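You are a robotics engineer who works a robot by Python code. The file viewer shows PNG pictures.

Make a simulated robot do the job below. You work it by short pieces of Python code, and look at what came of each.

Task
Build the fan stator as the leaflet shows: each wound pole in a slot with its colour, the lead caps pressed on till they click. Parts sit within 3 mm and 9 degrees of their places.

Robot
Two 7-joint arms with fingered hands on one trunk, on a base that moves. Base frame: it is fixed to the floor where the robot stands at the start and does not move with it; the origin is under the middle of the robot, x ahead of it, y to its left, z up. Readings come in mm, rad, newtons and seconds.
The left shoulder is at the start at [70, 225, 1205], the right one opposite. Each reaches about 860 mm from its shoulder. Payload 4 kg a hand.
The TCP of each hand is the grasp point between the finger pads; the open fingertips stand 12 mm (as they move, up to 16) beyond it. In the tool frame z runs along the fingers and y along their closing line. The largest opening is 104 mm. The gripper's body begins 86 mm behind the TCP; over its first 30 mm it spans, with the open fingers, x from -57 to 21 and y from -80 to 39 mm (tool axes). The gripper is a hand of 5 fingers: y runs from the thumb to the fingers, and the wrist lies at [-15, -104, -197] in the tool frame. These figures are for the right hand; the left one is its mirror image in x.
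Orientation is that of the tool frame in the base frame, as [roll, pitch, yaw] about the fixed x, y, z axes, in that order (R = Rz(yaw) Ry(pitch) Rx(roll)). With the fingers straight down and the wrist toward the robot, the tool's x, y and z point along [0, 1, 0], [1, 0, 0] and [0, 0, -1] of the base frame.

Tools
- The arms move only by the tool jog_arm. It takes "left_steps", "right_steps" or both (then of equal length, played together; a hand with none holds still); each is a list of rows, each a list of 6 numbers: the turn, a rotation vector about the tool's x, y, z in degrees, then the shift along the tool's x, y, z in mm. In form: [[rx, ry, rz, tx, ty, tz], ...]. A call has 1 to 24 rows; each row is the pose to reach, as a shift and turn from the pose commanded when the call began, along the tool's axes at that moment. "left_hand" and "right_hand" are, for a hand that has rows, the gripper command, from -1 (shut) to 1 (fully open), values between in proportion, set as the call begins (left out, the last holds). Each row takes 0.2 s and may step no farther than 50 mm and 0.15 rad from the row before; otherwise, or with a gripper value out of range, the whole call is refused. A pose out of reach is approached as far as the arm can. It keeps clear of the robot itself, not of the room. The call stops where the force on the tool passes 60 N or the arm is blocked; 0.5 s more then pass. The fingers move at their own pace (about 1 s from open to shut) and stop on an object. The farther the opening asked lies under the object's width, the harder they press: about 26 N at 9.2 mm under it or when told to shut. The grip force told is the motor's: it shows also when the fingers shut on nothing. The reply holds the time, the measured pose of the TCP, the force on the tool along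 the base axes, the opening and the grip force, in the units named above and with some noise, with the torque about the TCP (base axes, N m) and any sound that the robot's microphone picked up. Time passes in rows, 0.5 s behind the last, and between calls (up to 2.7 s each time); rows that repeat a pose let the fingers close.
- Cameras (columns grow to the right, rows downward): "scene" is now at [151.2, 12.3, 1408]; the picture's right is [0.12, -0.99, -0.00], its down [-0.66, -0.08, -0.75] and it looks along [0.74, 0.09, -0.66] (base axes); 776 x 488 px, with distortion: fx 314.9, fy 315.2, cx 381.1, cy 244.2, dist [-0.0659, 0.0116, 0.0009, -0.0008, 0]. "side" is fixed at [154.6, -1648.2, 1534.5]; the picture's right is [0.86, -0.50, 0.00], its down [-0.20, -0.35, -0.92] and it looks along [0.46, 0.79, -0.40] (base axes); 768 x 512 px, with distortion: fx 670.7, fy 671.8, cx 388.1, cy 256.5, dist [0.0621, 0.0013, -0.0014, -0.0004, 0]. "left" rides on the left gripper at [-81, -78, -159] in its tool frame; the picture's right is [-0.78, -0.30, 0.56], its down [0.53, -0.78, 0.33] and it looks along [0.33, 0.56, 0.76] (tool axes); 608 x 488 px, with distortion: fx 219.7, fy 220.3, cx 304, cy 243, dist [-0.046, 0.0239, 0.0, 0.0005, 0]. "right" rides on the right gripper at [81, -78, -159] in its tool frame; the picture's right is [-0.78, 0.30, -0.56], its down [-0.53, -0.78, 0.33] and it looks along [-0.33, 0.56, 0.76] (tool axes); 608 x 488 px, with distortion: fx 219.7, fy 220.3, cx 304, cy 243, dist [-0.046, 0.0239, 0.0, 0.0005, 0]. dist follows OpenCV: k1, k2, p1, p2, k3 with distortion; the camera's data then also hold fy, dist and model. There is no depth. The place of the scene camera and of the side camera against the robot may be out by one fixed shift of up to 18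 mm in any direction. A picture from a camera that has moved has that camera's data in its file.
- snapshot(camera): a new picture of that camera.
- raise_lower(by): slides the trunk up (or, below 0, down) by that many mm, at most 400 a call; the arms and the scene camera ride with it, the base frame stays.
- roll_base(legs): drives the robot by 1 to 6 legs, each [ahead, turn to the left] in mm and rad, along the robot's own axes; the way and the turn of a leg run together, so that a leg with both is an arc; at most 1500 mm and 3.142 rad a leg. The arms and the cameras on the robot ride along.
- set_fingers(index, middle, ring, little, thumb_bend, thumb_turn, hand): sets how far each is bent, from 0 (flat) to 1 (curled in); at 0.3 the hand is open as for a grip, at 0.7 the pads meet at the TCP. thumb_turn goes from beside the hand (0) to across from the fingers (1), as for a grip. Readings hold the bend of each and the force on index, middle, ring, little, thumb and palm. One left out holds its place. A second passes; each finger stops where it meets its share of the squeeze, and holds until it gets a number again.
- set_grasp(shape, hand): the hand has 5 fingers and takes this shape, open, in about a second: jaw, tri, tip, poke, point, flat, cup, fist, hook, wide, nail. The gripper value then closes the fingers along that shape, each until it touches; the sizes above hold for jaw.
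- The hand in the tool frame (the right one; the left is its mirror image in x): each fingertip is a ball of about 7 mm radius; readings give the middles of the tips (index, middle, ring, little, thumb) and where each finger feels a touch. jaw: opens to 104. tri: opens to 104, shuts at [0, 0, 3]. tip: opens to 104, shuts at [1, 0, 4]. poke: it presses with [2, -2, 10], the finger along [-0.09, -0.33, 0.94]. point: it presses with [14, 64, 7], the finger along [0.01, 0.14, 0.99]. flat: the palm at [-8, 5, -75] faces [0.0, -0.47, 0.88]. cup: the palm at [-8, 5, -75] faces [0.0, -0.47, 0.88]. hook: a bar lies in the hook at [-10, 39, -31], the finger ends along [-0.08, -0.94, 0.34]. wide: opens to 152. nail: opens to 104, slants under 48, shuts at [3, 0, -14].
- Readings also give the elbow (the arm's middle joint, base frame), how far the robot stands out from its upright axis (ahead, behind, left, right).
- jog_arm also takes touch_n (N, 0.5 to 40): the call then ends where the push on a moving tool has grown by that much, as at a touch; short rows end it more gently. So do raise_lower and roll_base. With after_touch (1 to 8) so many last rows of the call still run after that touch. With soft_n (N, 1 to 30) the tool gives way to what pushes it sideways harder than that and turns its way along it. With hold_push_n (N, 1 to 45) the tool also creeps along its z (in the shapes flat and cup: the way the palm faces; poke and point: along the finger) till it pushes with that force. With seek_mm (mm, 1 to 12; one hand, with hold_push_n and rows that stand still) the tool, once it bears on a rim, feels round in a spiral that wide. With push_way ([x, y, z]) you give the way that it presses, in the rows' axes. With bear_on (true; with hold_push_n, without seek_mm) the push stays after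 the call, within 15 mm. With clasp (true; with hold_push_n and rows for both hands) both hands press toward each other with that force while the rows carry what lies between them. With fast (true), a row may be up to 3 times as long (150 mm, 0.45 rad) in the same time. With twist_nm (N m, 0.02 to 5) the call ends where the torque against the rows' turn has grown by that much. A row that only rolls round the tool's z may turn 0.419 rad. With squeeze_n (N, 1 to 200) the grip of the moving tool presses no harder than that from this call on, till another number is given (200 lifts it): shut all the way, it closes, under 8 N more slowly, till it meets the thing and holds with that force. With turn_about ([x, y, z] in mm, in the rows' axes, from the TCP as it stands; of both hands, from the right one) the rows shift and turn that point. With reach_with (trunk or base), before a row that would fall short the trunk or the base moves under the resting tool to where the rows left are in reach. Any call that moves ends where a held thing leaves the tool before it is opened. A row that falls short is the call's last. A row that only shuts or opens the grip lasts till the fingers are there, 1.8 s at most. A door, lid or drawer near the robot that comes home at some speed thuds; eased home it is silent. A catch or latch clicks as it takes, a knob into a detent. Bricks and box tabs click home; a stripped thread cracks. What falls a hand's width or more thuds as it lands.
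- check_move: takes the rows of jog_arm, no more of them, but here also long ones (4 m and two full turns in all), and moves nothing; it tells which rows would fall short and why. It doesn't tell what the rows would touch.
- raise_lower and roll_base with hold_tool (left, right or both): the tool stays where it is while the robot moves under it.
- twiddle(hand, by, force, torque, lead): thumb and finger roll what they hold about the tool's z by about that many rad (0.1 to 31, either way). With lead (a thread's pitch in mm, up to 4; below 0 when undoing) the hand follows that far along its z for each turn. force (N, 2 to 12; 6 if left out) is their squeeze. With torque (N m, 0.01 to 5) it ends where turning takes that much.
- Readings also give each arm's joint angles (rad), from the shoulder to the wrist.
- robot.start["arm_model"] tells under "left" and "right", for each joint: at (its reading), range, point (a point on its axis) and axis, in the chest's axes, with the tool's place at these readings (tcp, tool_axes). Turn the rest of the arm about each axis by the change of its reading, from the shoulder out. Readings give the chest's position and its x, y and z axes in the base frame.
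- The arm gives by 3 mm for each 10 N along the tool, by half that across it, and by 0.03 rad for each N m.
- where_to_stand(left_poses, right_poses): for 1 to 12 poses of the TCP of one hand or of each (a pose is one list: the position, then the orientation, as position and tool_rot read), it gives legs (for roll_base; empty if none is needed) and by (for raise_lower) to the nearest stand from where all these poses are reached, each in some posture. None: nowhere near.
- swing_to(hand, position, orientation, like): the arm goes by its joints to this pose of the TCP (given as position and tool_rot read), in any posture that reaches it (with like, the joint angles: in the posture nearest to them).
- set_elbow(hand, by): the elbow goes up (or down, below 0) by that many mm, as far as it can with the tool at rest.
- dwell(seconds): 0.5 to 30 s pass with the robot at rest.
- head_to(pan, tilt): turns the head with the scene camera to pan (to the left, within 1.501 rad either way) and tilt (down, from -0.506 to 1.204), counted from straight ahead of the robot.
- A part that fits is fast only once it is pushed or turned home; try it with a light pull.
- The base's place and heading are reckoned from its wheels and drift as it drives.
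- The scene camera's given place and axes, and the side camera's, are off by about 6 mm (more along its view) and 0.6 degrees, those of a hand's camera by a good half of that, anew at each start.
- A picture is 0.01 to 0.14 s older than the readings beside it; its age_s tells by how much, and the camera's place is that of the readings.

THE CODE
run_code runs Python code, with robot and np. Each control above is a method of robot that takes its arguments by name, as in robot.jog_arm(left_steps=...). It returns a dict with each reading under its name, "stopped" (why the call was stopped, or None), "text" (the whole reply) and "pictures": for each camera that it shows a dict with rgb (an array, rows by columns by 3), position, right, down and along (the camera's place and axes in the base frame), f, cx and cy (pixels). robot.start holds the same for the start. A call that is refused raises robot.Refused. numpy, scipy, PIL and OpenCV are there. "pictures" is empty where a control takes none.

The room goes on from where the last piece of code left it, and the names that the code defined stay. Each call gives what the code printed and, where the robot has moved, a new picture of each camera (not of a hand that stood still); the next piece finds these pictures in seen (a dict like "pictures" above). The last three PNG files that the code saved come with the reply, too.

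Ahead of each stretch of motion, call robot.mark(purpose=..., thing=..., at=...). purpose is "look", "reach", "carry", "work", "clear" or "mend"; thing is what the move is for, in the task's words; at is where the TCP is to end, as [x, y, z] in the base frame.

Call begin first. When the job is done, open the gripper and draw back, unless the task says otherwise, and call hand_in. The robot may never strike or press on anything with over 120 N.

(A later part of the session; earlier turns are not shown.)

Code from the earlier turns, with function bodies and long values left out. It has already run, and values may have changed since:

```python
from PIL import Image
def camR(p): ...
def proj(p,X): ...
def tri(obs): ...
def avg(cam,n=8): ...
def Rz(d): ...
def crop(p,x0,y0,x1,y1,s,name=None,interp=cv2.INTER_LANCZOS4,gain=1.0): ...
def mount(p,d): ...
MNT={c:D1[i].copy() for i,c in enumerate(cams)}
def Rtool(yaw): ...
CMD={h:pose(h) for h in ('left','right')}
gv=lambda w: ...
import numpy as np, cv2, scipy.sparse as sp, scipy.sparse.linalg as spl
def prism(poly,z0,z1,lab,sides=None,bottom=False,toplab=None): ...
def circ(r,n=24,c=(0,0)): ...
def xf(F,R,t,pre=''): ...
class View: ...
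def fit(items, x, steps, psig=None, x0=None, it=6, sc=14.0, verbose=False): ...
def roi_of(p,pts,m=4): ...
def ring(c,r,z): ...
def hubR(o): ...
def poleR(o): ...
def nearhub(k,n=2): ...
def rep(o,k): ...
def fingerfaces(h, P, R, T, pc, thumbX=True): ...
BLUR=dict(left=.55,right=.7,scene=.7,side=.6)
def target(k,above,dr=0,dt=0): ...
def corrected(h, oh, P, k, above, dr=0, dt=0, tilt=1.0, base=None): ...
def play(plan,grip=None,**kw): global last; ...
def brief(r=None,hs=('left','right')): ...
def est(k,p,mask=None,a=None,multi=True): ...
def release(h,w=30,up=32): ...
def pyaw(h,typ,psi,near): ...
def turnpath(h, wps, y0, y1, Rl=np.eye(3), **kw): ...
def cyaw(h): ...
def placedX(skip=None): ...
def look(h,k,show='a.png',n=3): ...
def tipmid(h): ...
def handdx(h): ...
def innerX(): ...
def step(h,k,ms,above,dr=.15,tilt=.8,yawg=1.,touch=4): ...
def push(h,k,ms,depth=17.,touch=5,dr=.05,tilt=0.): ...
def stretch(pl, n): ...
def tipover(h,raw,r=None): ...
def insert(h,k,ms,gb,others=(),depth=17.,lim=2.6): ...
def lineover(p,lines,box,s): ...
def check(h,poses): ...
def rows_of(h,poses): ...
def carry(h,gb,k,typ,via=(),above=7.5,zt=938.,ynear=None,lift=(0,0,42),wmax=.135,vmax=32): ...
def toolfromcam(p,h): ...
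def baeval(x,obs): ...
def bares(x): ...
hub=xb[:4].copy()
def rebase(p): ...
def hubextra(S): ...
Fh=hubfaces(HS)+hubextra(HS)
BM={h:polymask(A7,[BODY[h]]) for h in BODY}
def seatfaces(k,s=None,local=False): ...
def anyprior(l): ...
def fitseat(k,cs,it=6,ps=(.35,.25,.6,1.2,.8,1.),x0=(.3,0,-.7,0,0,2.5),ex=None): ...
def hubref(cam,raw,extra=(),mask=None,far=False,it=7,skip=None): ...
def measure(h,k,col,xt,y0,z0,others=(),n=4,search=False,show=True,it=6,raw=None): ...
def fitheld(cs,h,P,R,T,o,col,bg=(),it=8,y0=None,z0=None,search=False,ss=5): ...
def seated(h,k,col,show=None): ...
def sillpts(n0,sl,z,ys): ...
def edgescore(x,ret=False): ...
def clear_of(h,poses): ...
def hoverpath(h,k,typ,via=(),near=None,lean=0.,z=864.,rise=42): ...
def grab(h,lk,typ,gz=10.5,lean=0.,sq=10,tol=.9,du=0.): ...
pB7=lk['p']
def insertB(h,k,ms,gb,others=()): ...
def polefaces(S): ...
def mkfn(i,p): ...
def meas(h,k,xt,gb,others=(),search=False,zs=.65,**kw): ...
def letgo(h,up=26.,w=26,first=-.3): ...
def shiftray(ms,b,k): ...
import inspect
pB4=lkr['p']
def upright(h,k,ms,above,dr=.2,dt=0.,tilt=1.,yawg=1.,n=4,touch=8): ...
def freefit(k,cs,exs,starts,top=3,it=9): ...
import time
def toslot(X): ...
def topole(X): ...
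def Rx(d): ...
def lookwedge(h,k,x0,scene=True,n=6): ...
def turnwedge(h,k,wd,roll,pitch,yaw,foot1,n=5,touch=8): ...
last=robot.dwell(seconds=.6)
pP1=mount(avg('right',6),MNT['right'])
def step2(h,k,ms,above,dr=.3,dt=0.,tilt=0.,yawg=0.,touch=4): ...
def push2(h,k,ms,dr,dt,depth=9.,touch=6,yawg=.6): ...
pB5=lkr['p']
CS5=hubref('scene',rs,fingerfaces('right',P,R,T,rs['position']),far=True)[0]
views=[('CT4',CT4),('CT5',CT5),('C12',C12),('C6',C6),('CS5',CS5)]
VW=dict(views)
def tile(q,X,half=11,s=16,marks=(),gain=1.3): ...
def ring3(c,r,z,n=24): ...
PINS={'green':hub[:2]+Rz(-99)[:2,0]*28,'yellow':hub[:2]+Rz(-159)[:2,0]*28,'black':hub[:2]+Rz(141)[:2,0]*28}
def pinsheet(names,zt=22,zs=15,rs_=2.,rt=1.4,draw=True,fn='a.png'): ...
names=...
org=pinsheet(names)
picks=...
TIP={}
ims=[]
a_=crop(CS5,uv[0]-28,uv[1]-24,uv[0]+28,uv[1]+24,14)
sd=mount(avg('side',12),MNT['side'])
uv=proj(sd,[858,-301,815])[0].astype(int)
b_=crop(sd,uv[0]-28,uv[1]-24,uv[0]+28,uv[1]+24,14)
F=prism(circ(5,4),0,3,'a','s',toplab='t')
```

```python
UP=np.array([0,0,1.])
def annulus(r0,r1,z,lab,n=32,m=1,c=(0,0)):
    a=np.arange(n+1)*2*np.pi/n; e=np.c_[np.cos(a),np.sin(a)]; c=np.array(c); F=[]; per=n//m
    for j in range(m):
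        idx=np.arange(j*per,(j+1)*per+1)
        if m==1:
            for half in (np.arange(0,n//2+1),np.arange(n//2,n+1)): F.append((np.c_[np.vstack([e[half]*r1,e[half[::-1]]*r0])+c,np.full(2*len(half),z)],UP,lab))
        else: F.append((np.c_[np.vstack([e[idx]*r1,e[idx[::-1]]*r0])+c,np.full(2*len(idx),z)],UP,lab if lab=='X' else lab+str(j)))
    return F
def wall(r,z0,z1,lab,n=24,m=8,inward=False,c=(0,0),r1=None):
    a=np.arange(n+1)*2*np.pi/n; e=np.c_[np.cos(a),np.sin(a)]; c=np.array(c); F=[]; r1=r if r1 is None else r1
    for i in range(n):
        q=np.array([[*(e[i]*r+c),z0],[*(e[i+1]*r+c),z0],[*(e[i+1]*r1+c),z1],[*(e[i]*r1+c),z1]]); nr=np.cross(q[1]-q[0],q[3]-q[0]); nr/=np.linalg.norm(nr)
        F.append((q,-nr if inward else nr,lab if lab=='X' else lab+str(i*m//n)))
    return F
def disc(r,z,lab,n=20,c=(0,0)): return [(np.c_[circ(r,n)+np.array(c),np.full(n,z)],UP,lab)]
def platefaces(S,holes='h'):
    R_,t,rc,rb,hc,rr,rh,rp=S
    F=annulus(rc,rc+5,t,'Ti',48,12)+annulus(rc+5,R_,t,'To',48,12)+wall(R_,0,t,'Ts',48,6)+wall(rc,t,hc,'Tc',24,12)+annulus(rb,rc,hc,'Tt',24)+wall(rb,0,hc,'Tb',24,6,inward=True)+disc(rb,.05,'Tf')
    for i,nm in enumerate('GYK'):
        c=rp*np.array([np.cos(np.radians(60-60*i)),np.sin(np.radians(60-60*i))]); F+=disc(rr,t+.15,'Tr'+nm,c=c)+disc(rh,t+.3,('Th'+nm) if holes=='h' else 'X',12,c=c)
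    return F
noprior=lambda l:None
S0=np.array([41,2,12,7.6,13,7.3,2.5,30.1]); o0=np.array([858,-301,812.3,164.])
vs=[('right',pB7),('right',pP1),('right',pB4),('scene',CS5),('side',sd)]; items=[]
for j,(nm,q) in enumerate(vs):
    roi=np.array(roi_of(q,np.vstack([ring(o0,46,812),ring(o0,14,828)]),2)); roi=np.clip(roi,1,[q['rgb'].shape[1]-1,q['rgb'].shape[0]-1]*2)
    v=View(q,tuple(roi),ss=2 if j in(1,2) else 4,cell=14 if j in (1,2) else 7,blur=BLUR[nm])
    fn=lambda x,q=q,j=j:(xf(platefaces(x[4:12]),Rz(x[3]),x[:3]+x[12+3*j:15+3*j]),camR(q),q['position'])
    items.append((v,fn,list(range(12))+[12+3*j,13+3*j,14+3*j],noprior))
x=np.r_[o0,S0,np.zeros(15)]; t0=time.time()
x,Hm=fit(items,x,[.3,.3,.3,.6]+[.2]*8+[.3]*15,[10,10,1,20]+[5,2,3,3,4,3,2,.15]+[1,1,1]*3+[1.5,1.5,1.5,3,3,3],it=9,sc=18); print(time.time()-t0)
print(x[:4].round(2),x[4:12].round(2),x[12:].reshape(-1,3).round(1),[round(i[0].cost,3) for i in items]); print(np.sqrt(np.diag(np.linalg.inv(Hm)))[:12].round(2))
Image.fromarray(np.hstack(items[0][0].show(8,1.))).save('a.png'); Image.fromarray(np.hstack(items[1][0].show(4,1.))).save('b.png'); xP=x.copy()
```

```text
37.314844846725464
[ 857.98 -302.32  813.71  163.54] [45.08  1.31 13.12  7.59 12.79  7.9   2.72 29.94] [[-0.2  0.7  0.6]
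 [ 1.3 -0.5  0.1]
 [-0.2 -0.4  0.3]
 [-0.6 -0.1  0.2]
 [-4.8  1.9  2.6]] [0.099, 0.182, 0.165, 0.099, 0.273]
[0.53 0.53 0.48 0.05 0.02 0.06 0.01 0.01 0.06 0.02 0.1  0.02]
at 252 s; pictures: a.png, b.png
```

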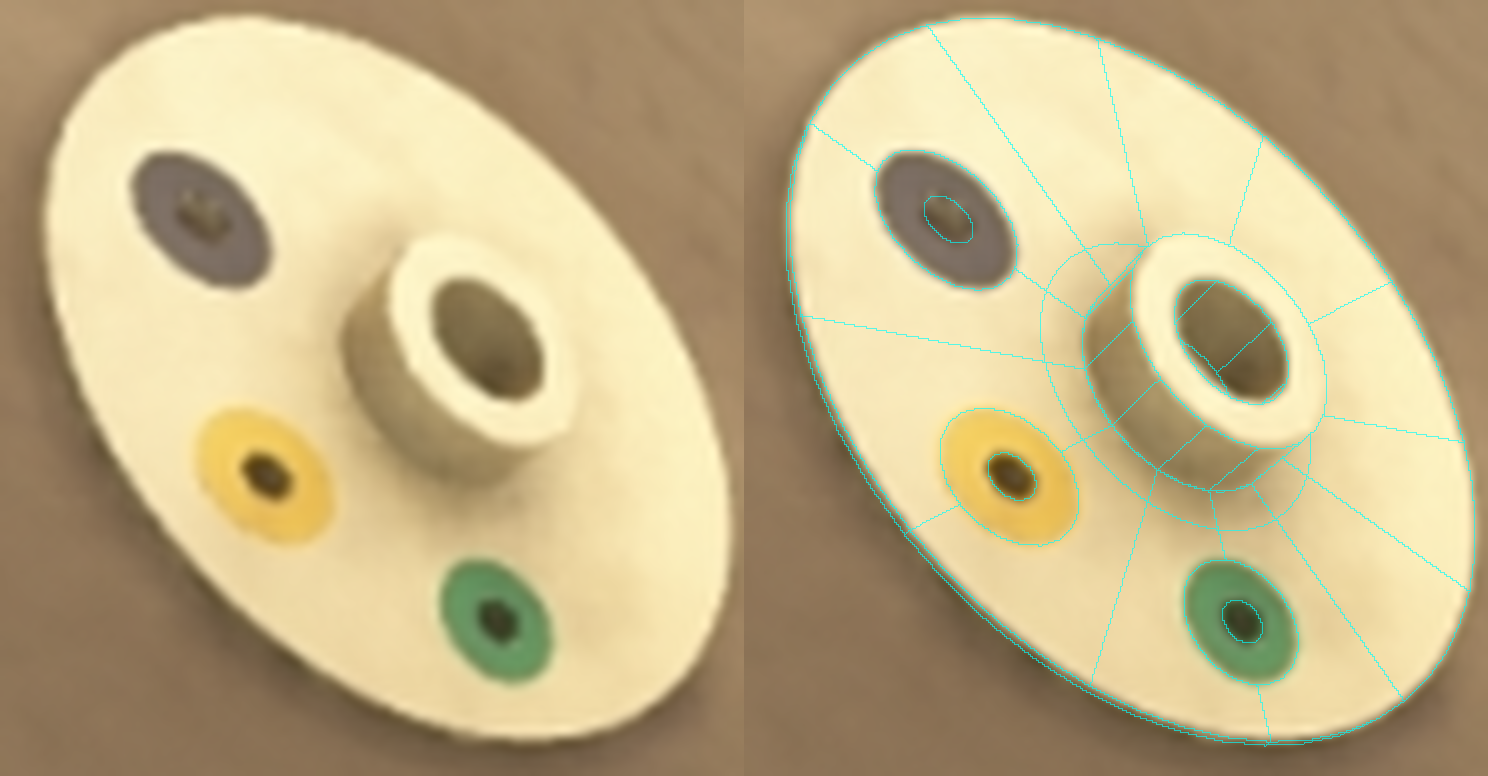

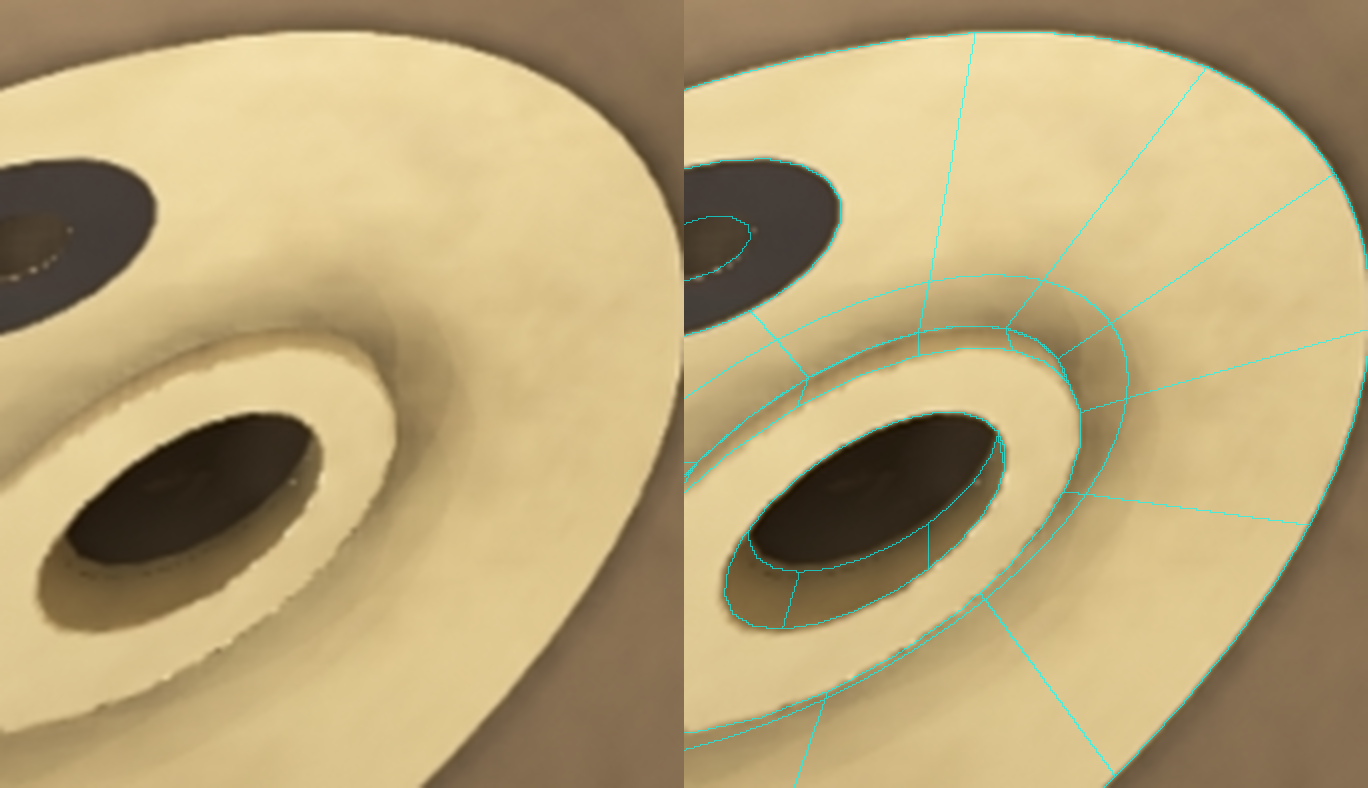

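```python
PLS=xP[4:12].copy(); PLO=xP[:4].copy()
def shaftfaces(x):  # dx,dy,top,r,chamfer
    r,c=x[3],x[4]; return xf(wall(r,5,x[2]-c,'Sw',24,12)+wall(r,x[2]-c,x[2],'Sc',24,12,r1=r-c)+disc(r-c,x[2],'St',24),np.eye(3),hub[:3]+[x[0],x[1],0])
items=[]; sv=['CT4','CT5','Cl','Crr','CS5']
for nm in sv:
    q=VW[nm]; v=View(q,roi_of(q,np.vstack([ring(hub,9,hub[2]+55),ring(hub,9,hub[2]+40)]),1),ss=4,cell=3,blur=.6)
    items.append((v,lambda x,q=q:(shaftfaces(x),camR(q),q['position']),list(range(5)),noprior))
xs,Hm=fit(items,np.array([0,0,54,7.2,.8]),[.2,.2,.3,.15,.15],[2,2,3,1,.7],it=8,sc=18); print(xs.round(2),np.sqrt(np.diag(np.linalg.inv(Hm))).round(2),[round(i[0].cost,2) for i in items])
ims=[]
for nm in sv+['C12','C6']:
    q=VW[nm]; ims.append(tile(q,hub[:3]+[0,0,50],half=18,s=8,marks=[(ring3(hub[:2]+xs[:2],xs[3]-xs[4],hub[2]+xs[2]),(0,255,255))])[0])
ims2=[tile(VW[nm],hub[:3]+[0,0,50],half=18,s=8)[0] for nm in sv+['C12','C6']]
Image.fromarray(np.vstack([np.hstack(ims),np.hstack(ims2)])).save('a.png')
uv=proj(sd,hub[:3]+[0,0,20])[0].astype(int); crop(sd,uv[0]-32,uv[1]-26,uv[0]+32,uv[1]+26,14,'b.png',gain=1.3)
```

```text
[-0.18 -0.13 54.79  7.16  1.19] [0.08 0.13 0.25 0.04 0.05] [0.23, 0.19, 0.38, 0.27, 0.37]
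at 252 s; pictures: b.png
```

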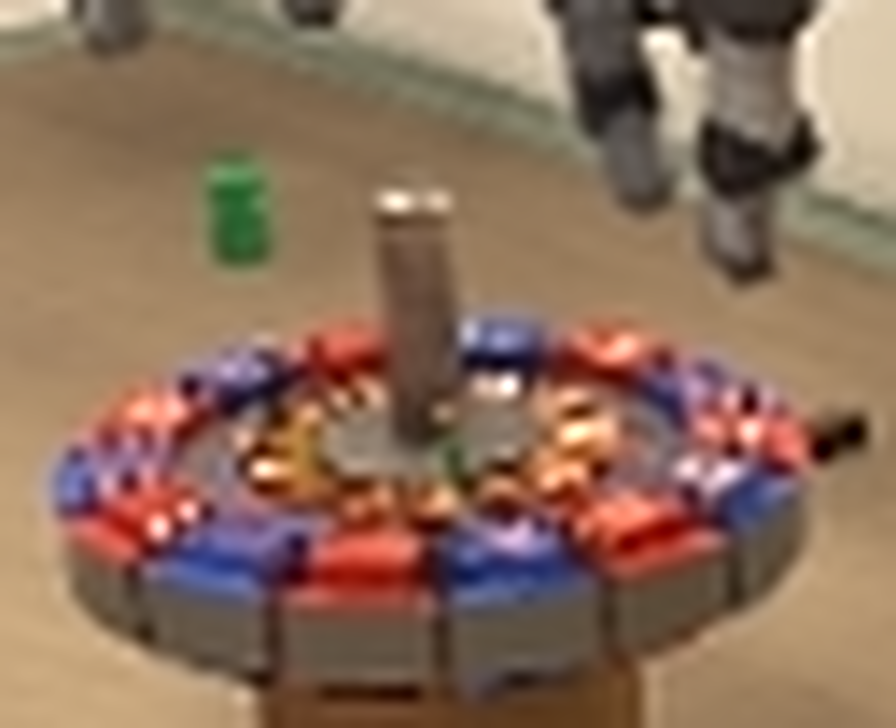

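```python
Image.fromarray(np.vstack([np.hstack(ims[:4]+ims[5:]),np.hstack(ims2[:4]+ims2[5:])])).save('c.png')
crop(sd,480,200,745,450,6,'b.png')
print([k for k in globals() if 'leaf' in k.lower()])
import glob; print(glob.glob('*.png'))
```

```text
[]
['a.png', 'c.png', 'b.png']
at 252 s; pictures: c.png, b.png
```

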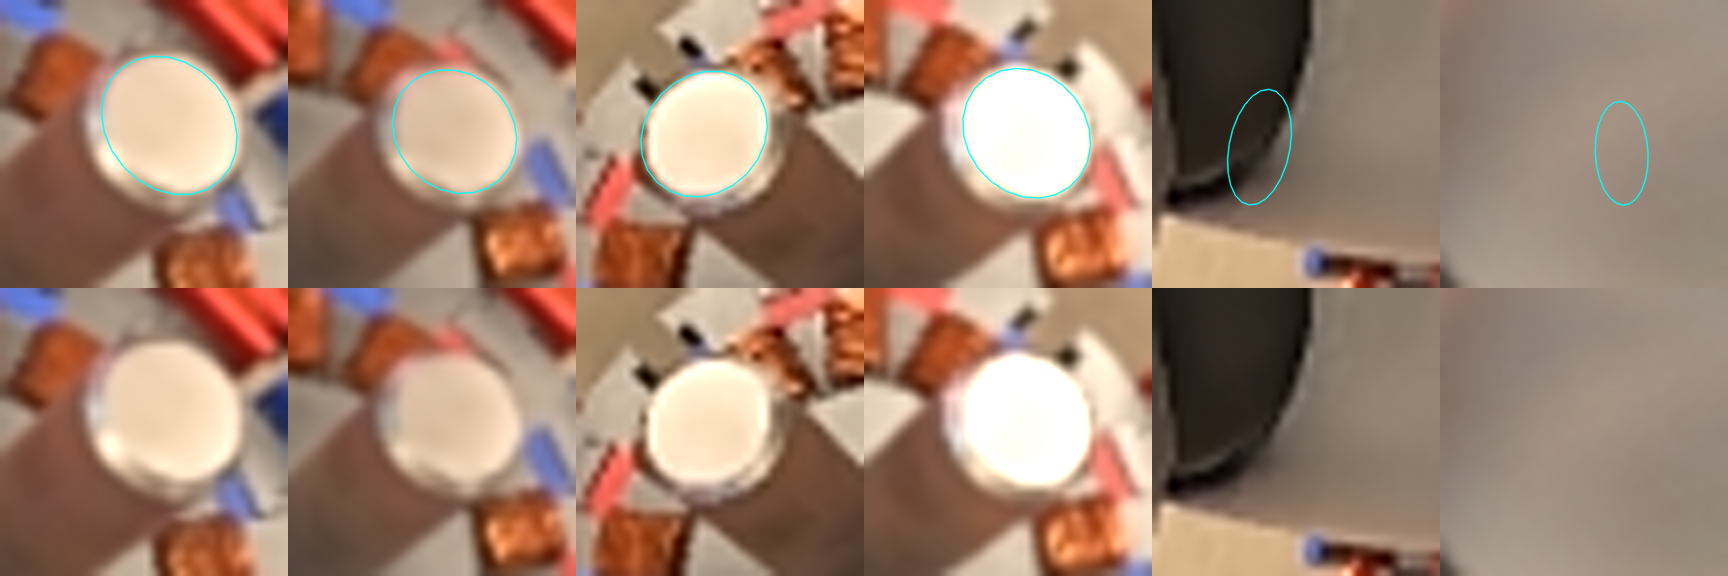

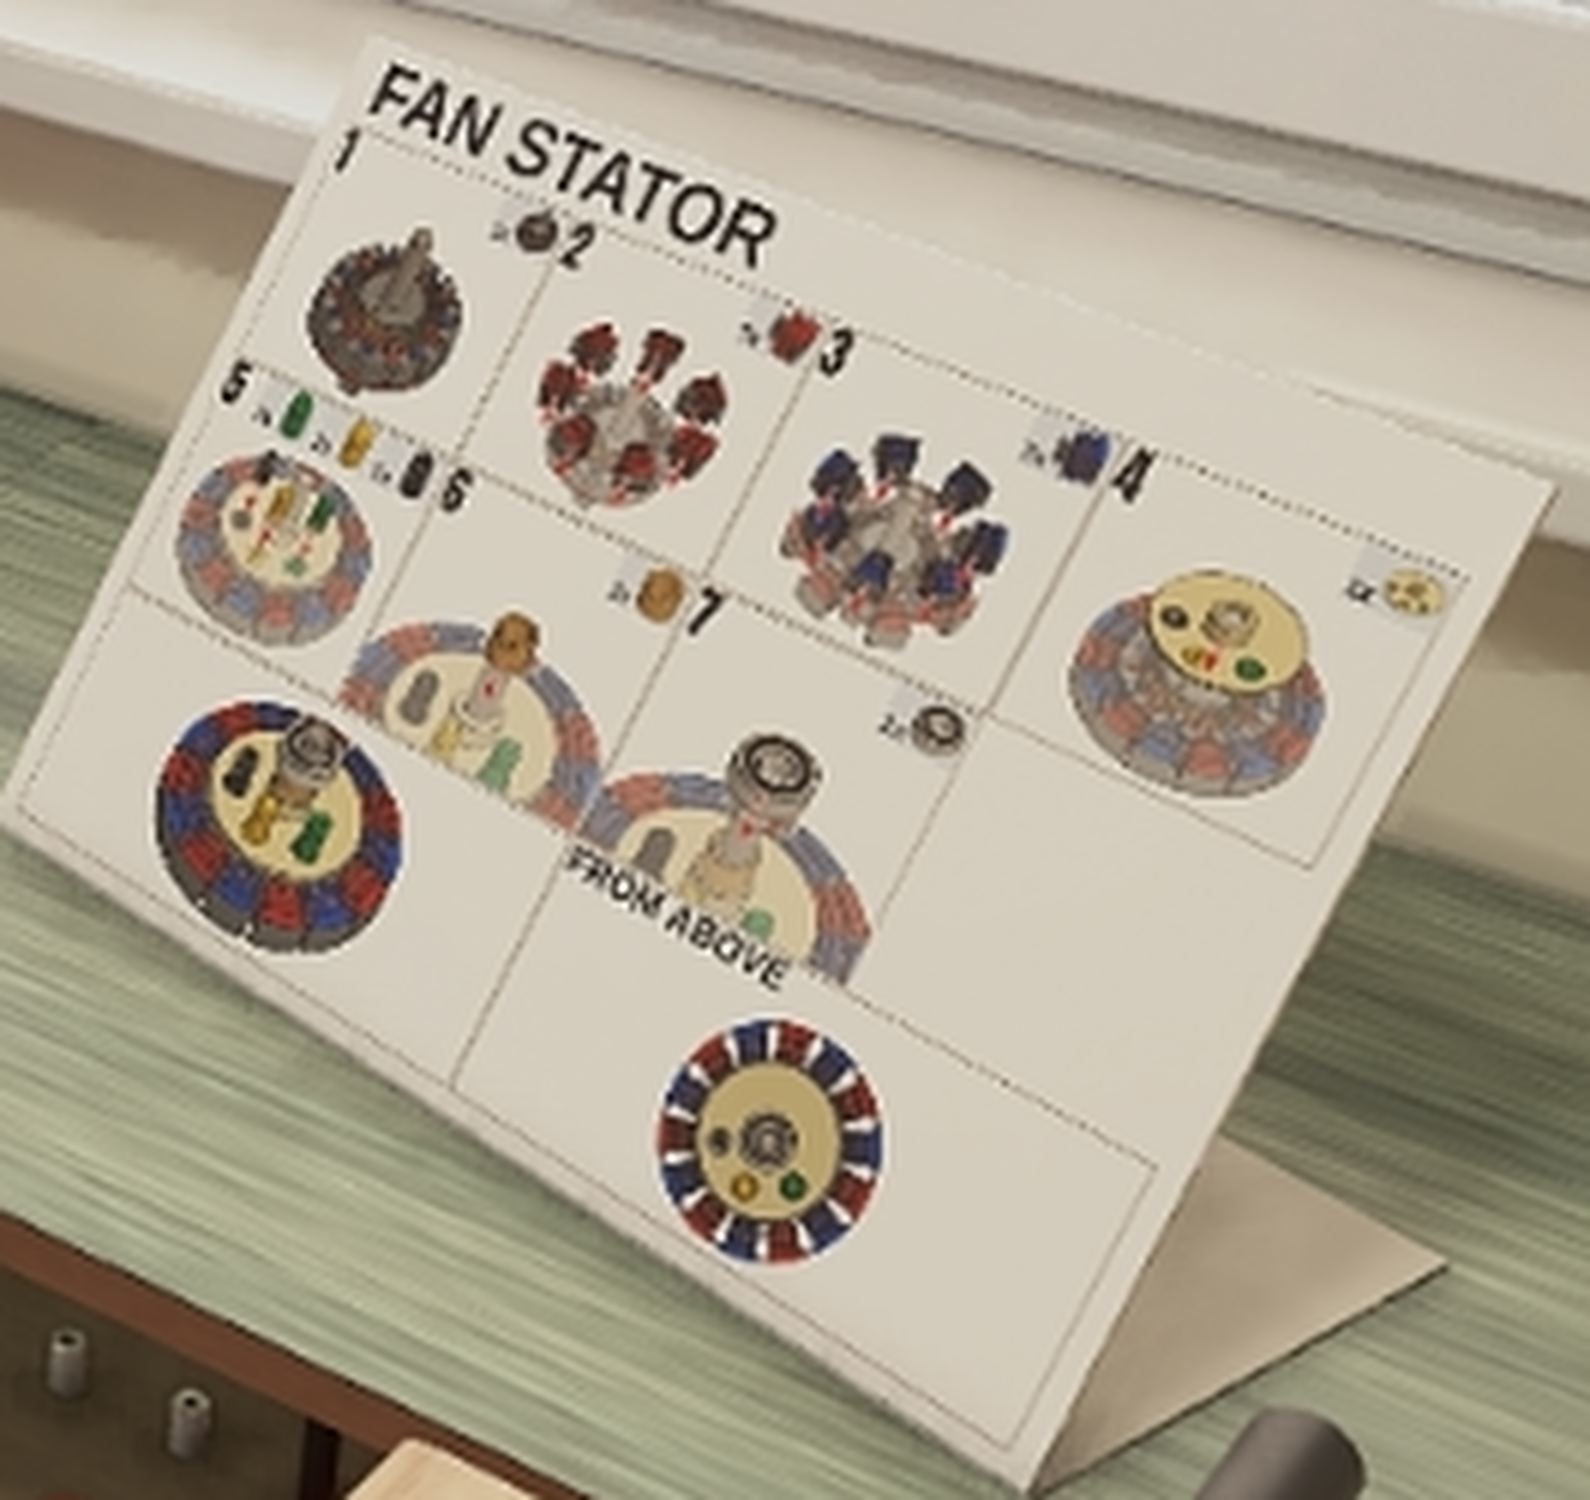

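```python
THING='cream plate'; h='right'; p0=CMD[h][0]; g=np.r_[PLO[:2],848.]+[0,0,1.5]; yP=PLO[3]-90
pl=turnpath(h,[p0+[8,-20,12],(830,-200,920),(856,-290,875),g],cyaw(h),yP,np.eye(3),vmax=36,wmax=.14,blend=18); tx=check(h,pl)['text']; print(len(pl),tx[:30])
def ffaces(h,P,R,T,pc):
    # fingers as regions to ignore, a little oversize
    F=[]; sx=1 if h=='right' else -1
    def cap(a,b,ra,rb,n=4):
        for t in np.linspace(0,1,n):
            X=P+R@(a+(b-a)*t); nrm=pc-X; nrm/=np.linalg.norm(nrm); e1=np.cross(nrm,[0.3,0.2,1]); e1/=np.linalg.norm(e1); e2=np.cross(nrm,e1)
            c=circ(ra+(rb-ra)*t,14); F.append((X+nrm*3+c[:,:1]*e1+c[:,1:]*e2,nrm,'X'))
    th=np.array(T[4],float); ix=np.array(T[0],float)
    j=th+np.array([0,-9,-17.]); cap(th+[0,-1,1],j,8.6,11.); cap(j,np.array([0,(th[1]-42)/2-6,-50.]),11.,12.5)
    j=ix+np.array([0,8,-16.]); cap(ix+[0,.5,.5],j,7.6,8.8); cap(j,np.array([sx*5,(ix[1]+50)/2,-45.]),9.5,11.5)
    return F
def cliproi(q,pts,m=2):
    return tuple(np.clip(np.array(roi_of(q,pts,m)),1,[q['rgb'].shape[1]-1,q['rgb'].shape[0]-1]*2))
FPL=platefaces(PLS)
def lookplate(h,o,show='a.png',n=4):
    raw=avg(h,n); p=mount(raw,MNT[h]); P,R=toolfromcam(p,h); T=last[h+'_fingertips']; ex=ffaces(h,P,R,T,p['position'])
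    v=View(p,cliproi(p,np.vstack([ring(o,48,o[2]),ring(o,14,o[2]+14)])),ss=3,cell=9,blur=BLUR[h],mask=BM[h])
    fn=lambda x:(xf(FPL,Rz(x[3]),x[:3])+ex,camR(p),p['position'])
    o2,Hm=fit([(v,fn,[0,1,2,3],noprior)],np.array(o,float),[.4,.4,.4,.8],[10,10,3,20],it=10,sc=20)
    print('plate',o2.round(2),'sd',np.sqrt(np.diag(np.linalg.inv(Hm))).round(2),'cost %.3f'%v.cost,'tool',P.round(1),'in tool',(R.T@(o2[:3]-P)).round(2))
    if show: Image.fromarray(np.hstack(v.show(7,1.))).save(show)
    return dict(o=o2,P=P,R=R,cost=v.cost,p=p)
if tx.startswith('every'):
    robot.mark(purpose='reach',thing=THING,at=[float(PLO[0]),float(PLO[1]),827.])
    play({h:pl},{h:gv(38)}); brief(hs=[h]); lp=lookplate(h,PLO)
```

```text
clearance sill, shaft (153.7, 62.1)
9 every row is in reach
right fi
t 254.2 right [ 859.  -301.8  845.7] yaw 73.2 F [-0.2, -0.7, -0.3] w 39.1 g 0.0 tips [0.3, 25.2, 4.6] [0.4, -26.0, 3.9]
plate [ 858.67 -302.95  814.14  163.8 ] sd [0.09 0.06 0.17 0.11] cost 0.131 tool [ 860.1 -300.8  844.9] in tool [ 0.81 -2.72 30.74]
at 254 s; pictures: scene, right, side, a.png
```

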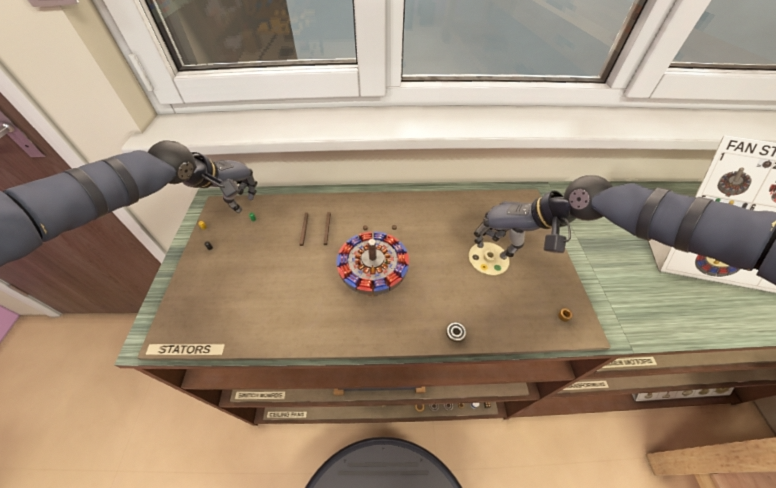

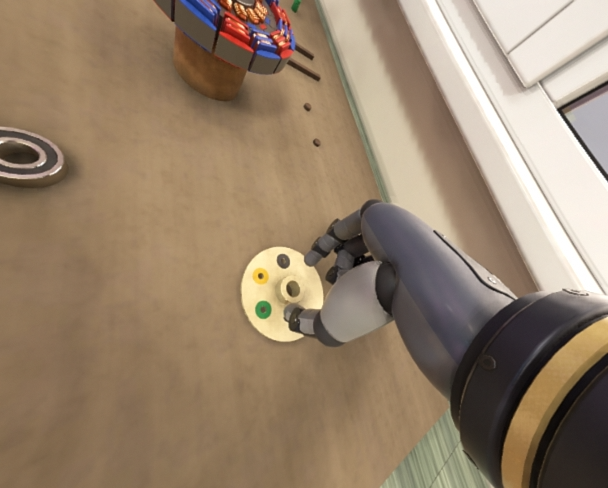

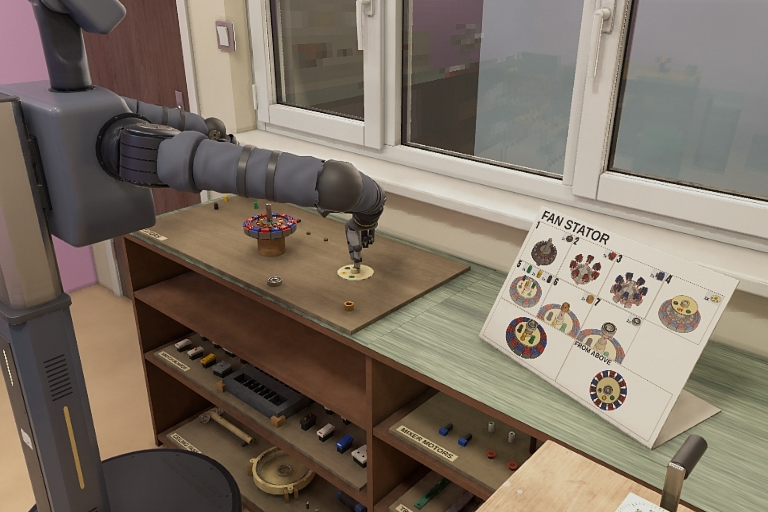

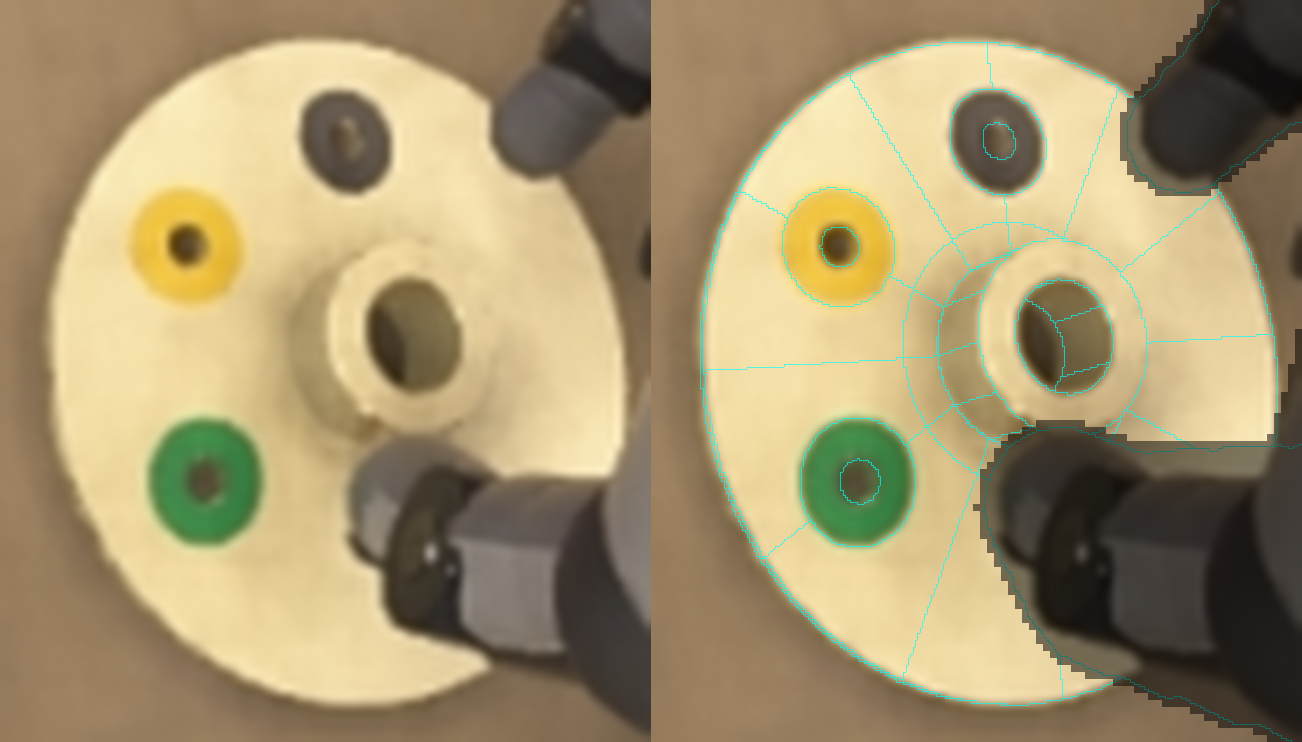

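```python
o=lp['o']; Rd=Rtool(o[3]-90); Pd=o[:3]+[0,0,PLS[1]+12.3]-Rd@np.array([.7,-.5,0]); c=CMD[h]; tg=c[0]+Pd-lp['P']; print(tg-c[0])
play({h:[(tg+[0,0,z],Rd) for z in (13,8.5,4.5,2.5,1.2,0,-1.2,-2.4,-3.4)]},touch_n=3.5); brief(hs=[h]); print(last['right_finger forces'],last.get('right_touch'))
lp=lookplate(h,o)
```

```text
[ -0.65450242  -1.88968675 -17.14696653]
t 256.5 right [ 858.7 -302.3  827.6] yaw 73.4 F [0.8, -0.7, 2.6] w 39.4 g 0.0 tips [0.3, 25.2, 4.6] [0.3, -26.7, 2.9]
[1.1, 0.1, 0.0, 0.0, 1.1, 0.0] [[3.4, 28.5, 12.0], None, None, None, [4.0, -31.1, 12.5]]
plate [ 859.06 -302.91  813.54  163.64] sd [0.09 0.07 0.18 0.11] cost 0.190 tool [ 859.8 -302.9  824.7] in tool [ 0.74 -0.26 11.18]
at 256 s; pictures: scene, right, side, a.png
```

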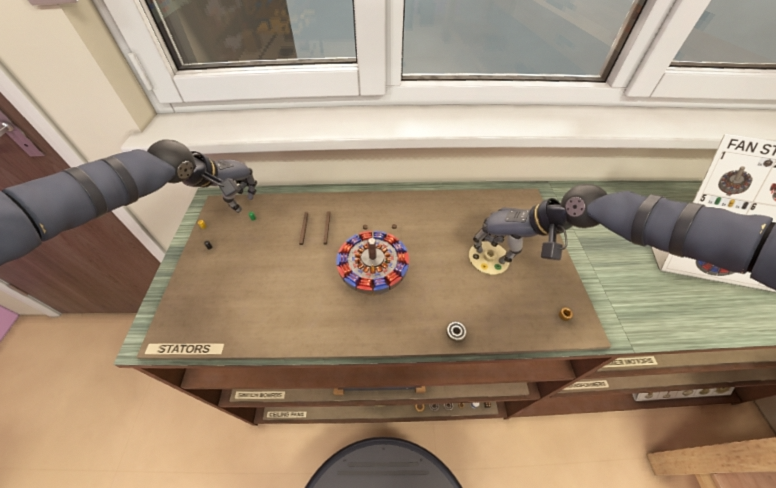

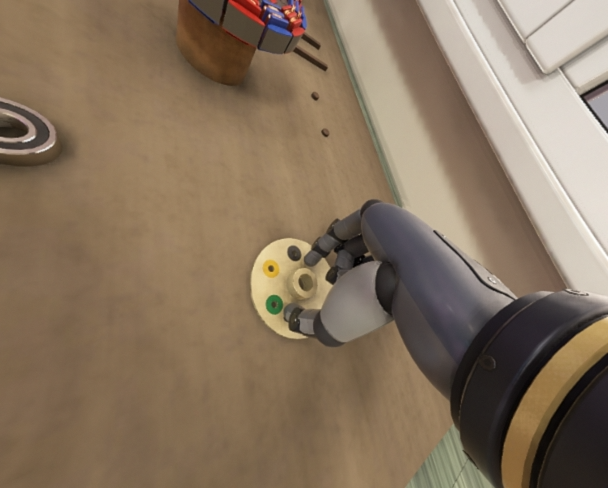

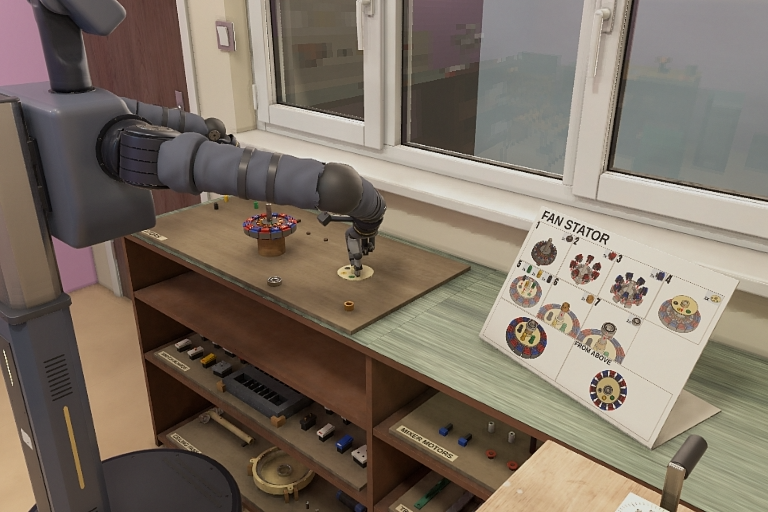

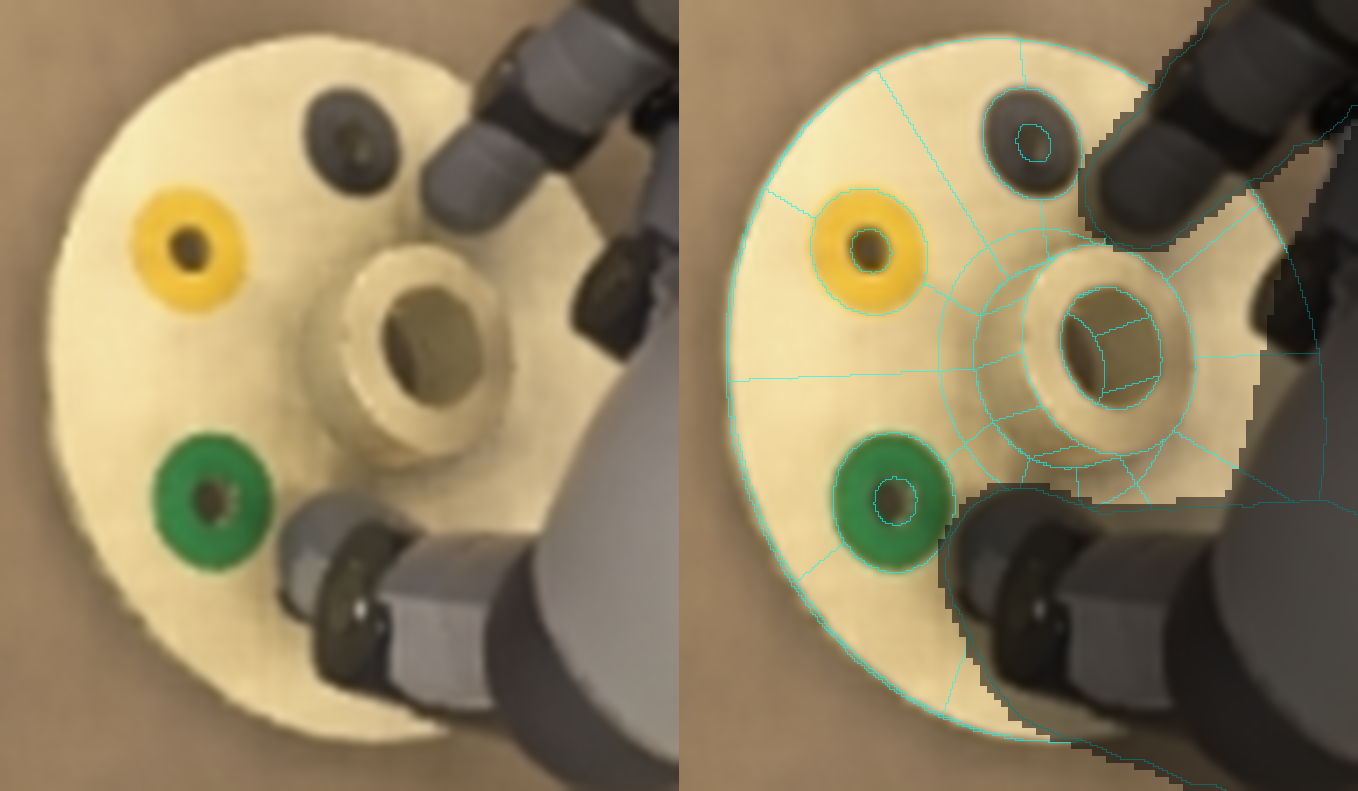

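```python
c=CMD[h]; play({h:[(c[0],c[1])]},{h:-1},squeeze_n=10); brief(hs=[h]); print(last['right_finger forces'],last.get('right_touch'))
lp=lookplate(h,lp['o'])
```

```text
t 257.4 right [ 857.7 -302.6  826.9] yaw 73.4 F [-0.1, -0.8, 3.5] w 18.4 g 5.2 tips [0.4, 18.9, 4.8] [0.4, -19.4, 3.4]
[2.1, 0.0, 0.0, 0.0, 3.9, 0.0] [[0.7, 17.1, 7.7], None, None, None, [2.2, -18.5, 10.1]]
plate [ 858.28 -302.41  813.75  163.78] sd [0.09 0.06 0.16 0.11] cost 0.185 tool [ 859.3 -301.7  825.8] in tool [ 0.78 -1.02 12.07]
at 257 s; pictures: scene, right, side, a.png
```

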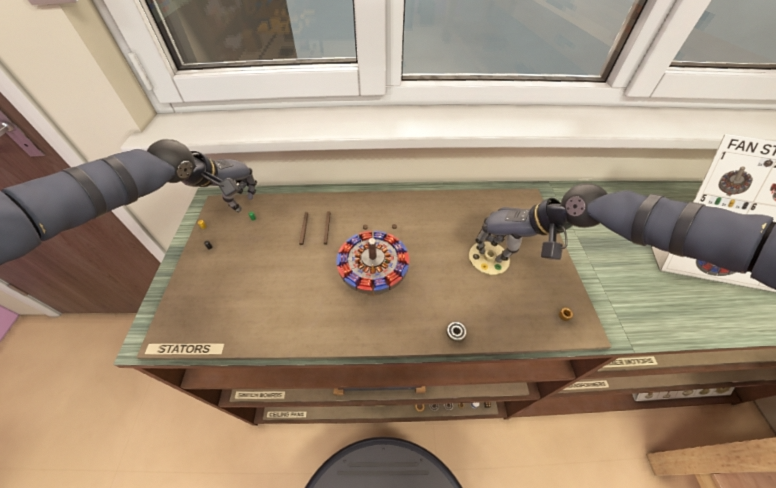

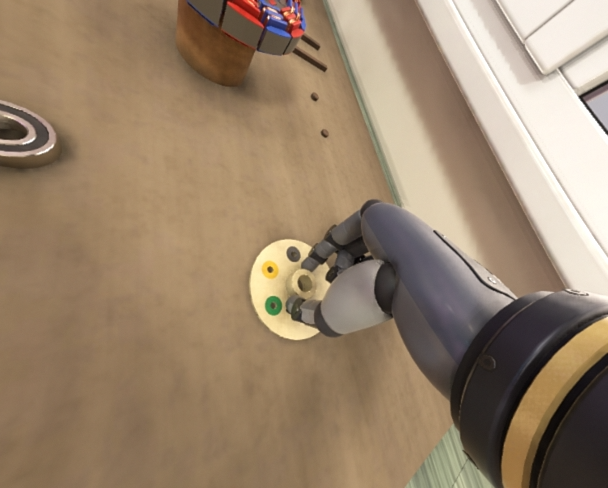

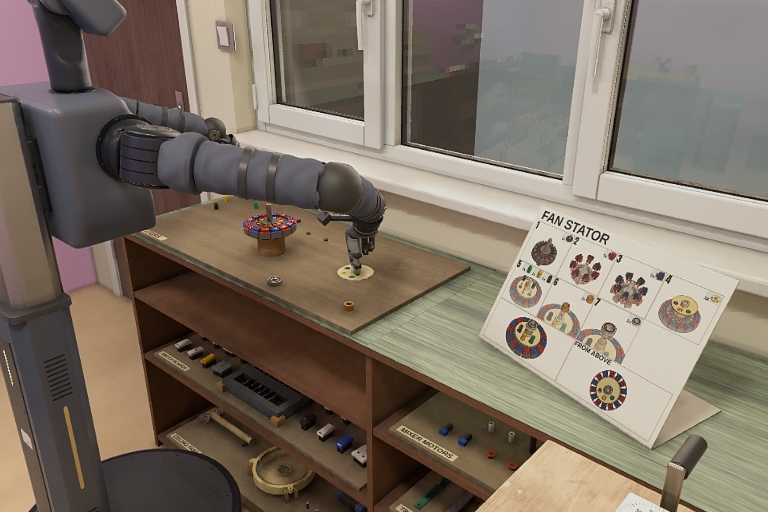

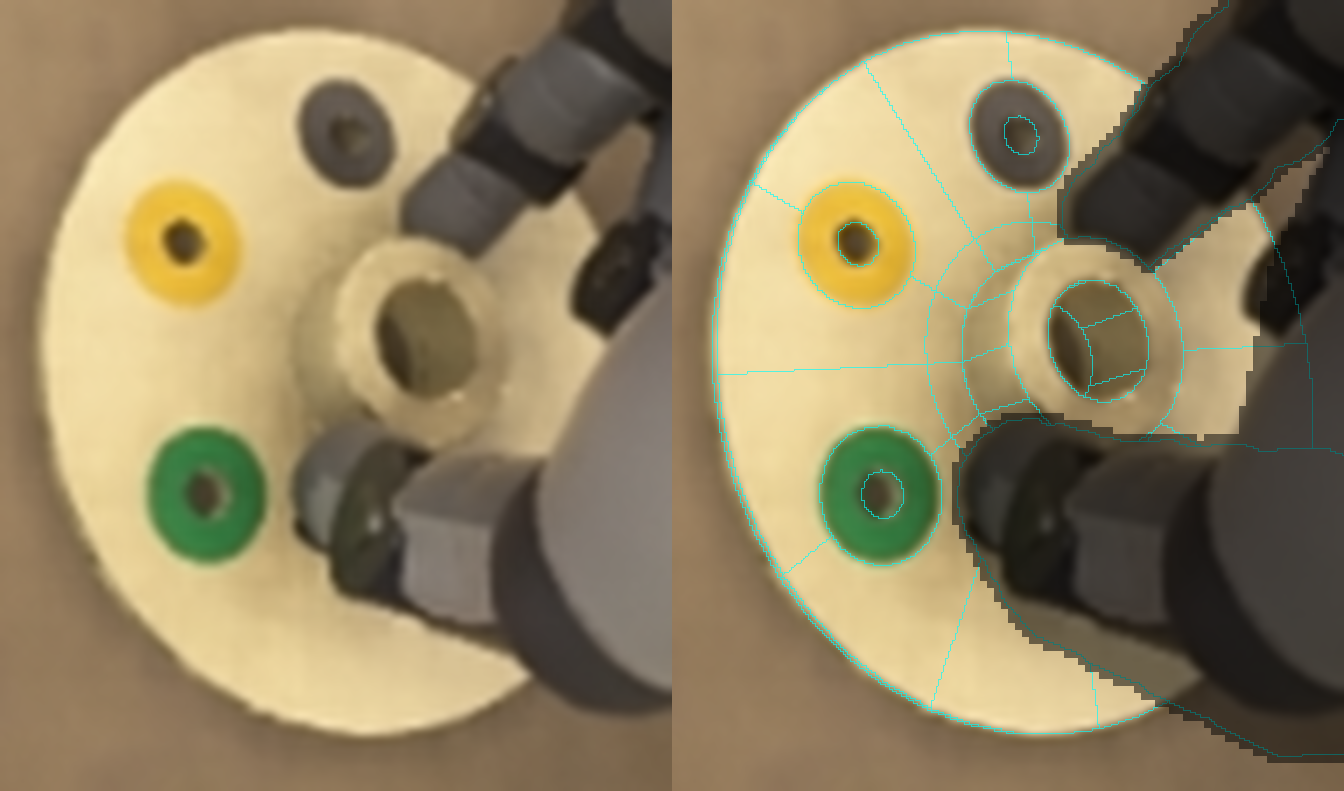

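```python
YEL=197.8; rel=lp['R'].T@(lp['o'][:3]-lp['P']); dy=YEL-lp['o'][3]; yT=cyaw(h)+dy; Rd=Rtool(yT)
Pd=hub[:3]+[0,0,54.8+1.3+9]-Rd@rel-np.array([2.,1.5,-2.5]); p0=CMD[h][0]; print(yT,Pd)
pl=[(p0+[0,0,.6],CMD[h][1]),(p0+[0,0,3],CMD[h][1])]; old=CMD[h]; CMD[h]=pl[-1]
pl+=turnpath(h,[p0+[0,2,40],(830,-235,940),(780,-150,982),np.r_[Pd[:2]+[8,-12],Pd[2]+7],Pd],cyaw(h),yT,np.eye(3),vmax=32,wmax=.12,blend=16); CMD[h]=old
tx=check(h,pl)['text']; print(len(pl),tx[:300])
```

```text
107.81452092326677 [726.95606619 -72.4095326  972.98348516]
  clearance sill, shaft (158.2, 55.1)
14 every row is in reach
right fingertips at the last pose, as now bent (base frame): [[724.0, -53.0, 966.0], [738.0, -73.0, 1018.0], [755.0, -71.0, 1027.0], [766.0, -68.0, 1033.0], [735.0, -89.0, 967.0]]
at 257 s; pictures: scene, side
```

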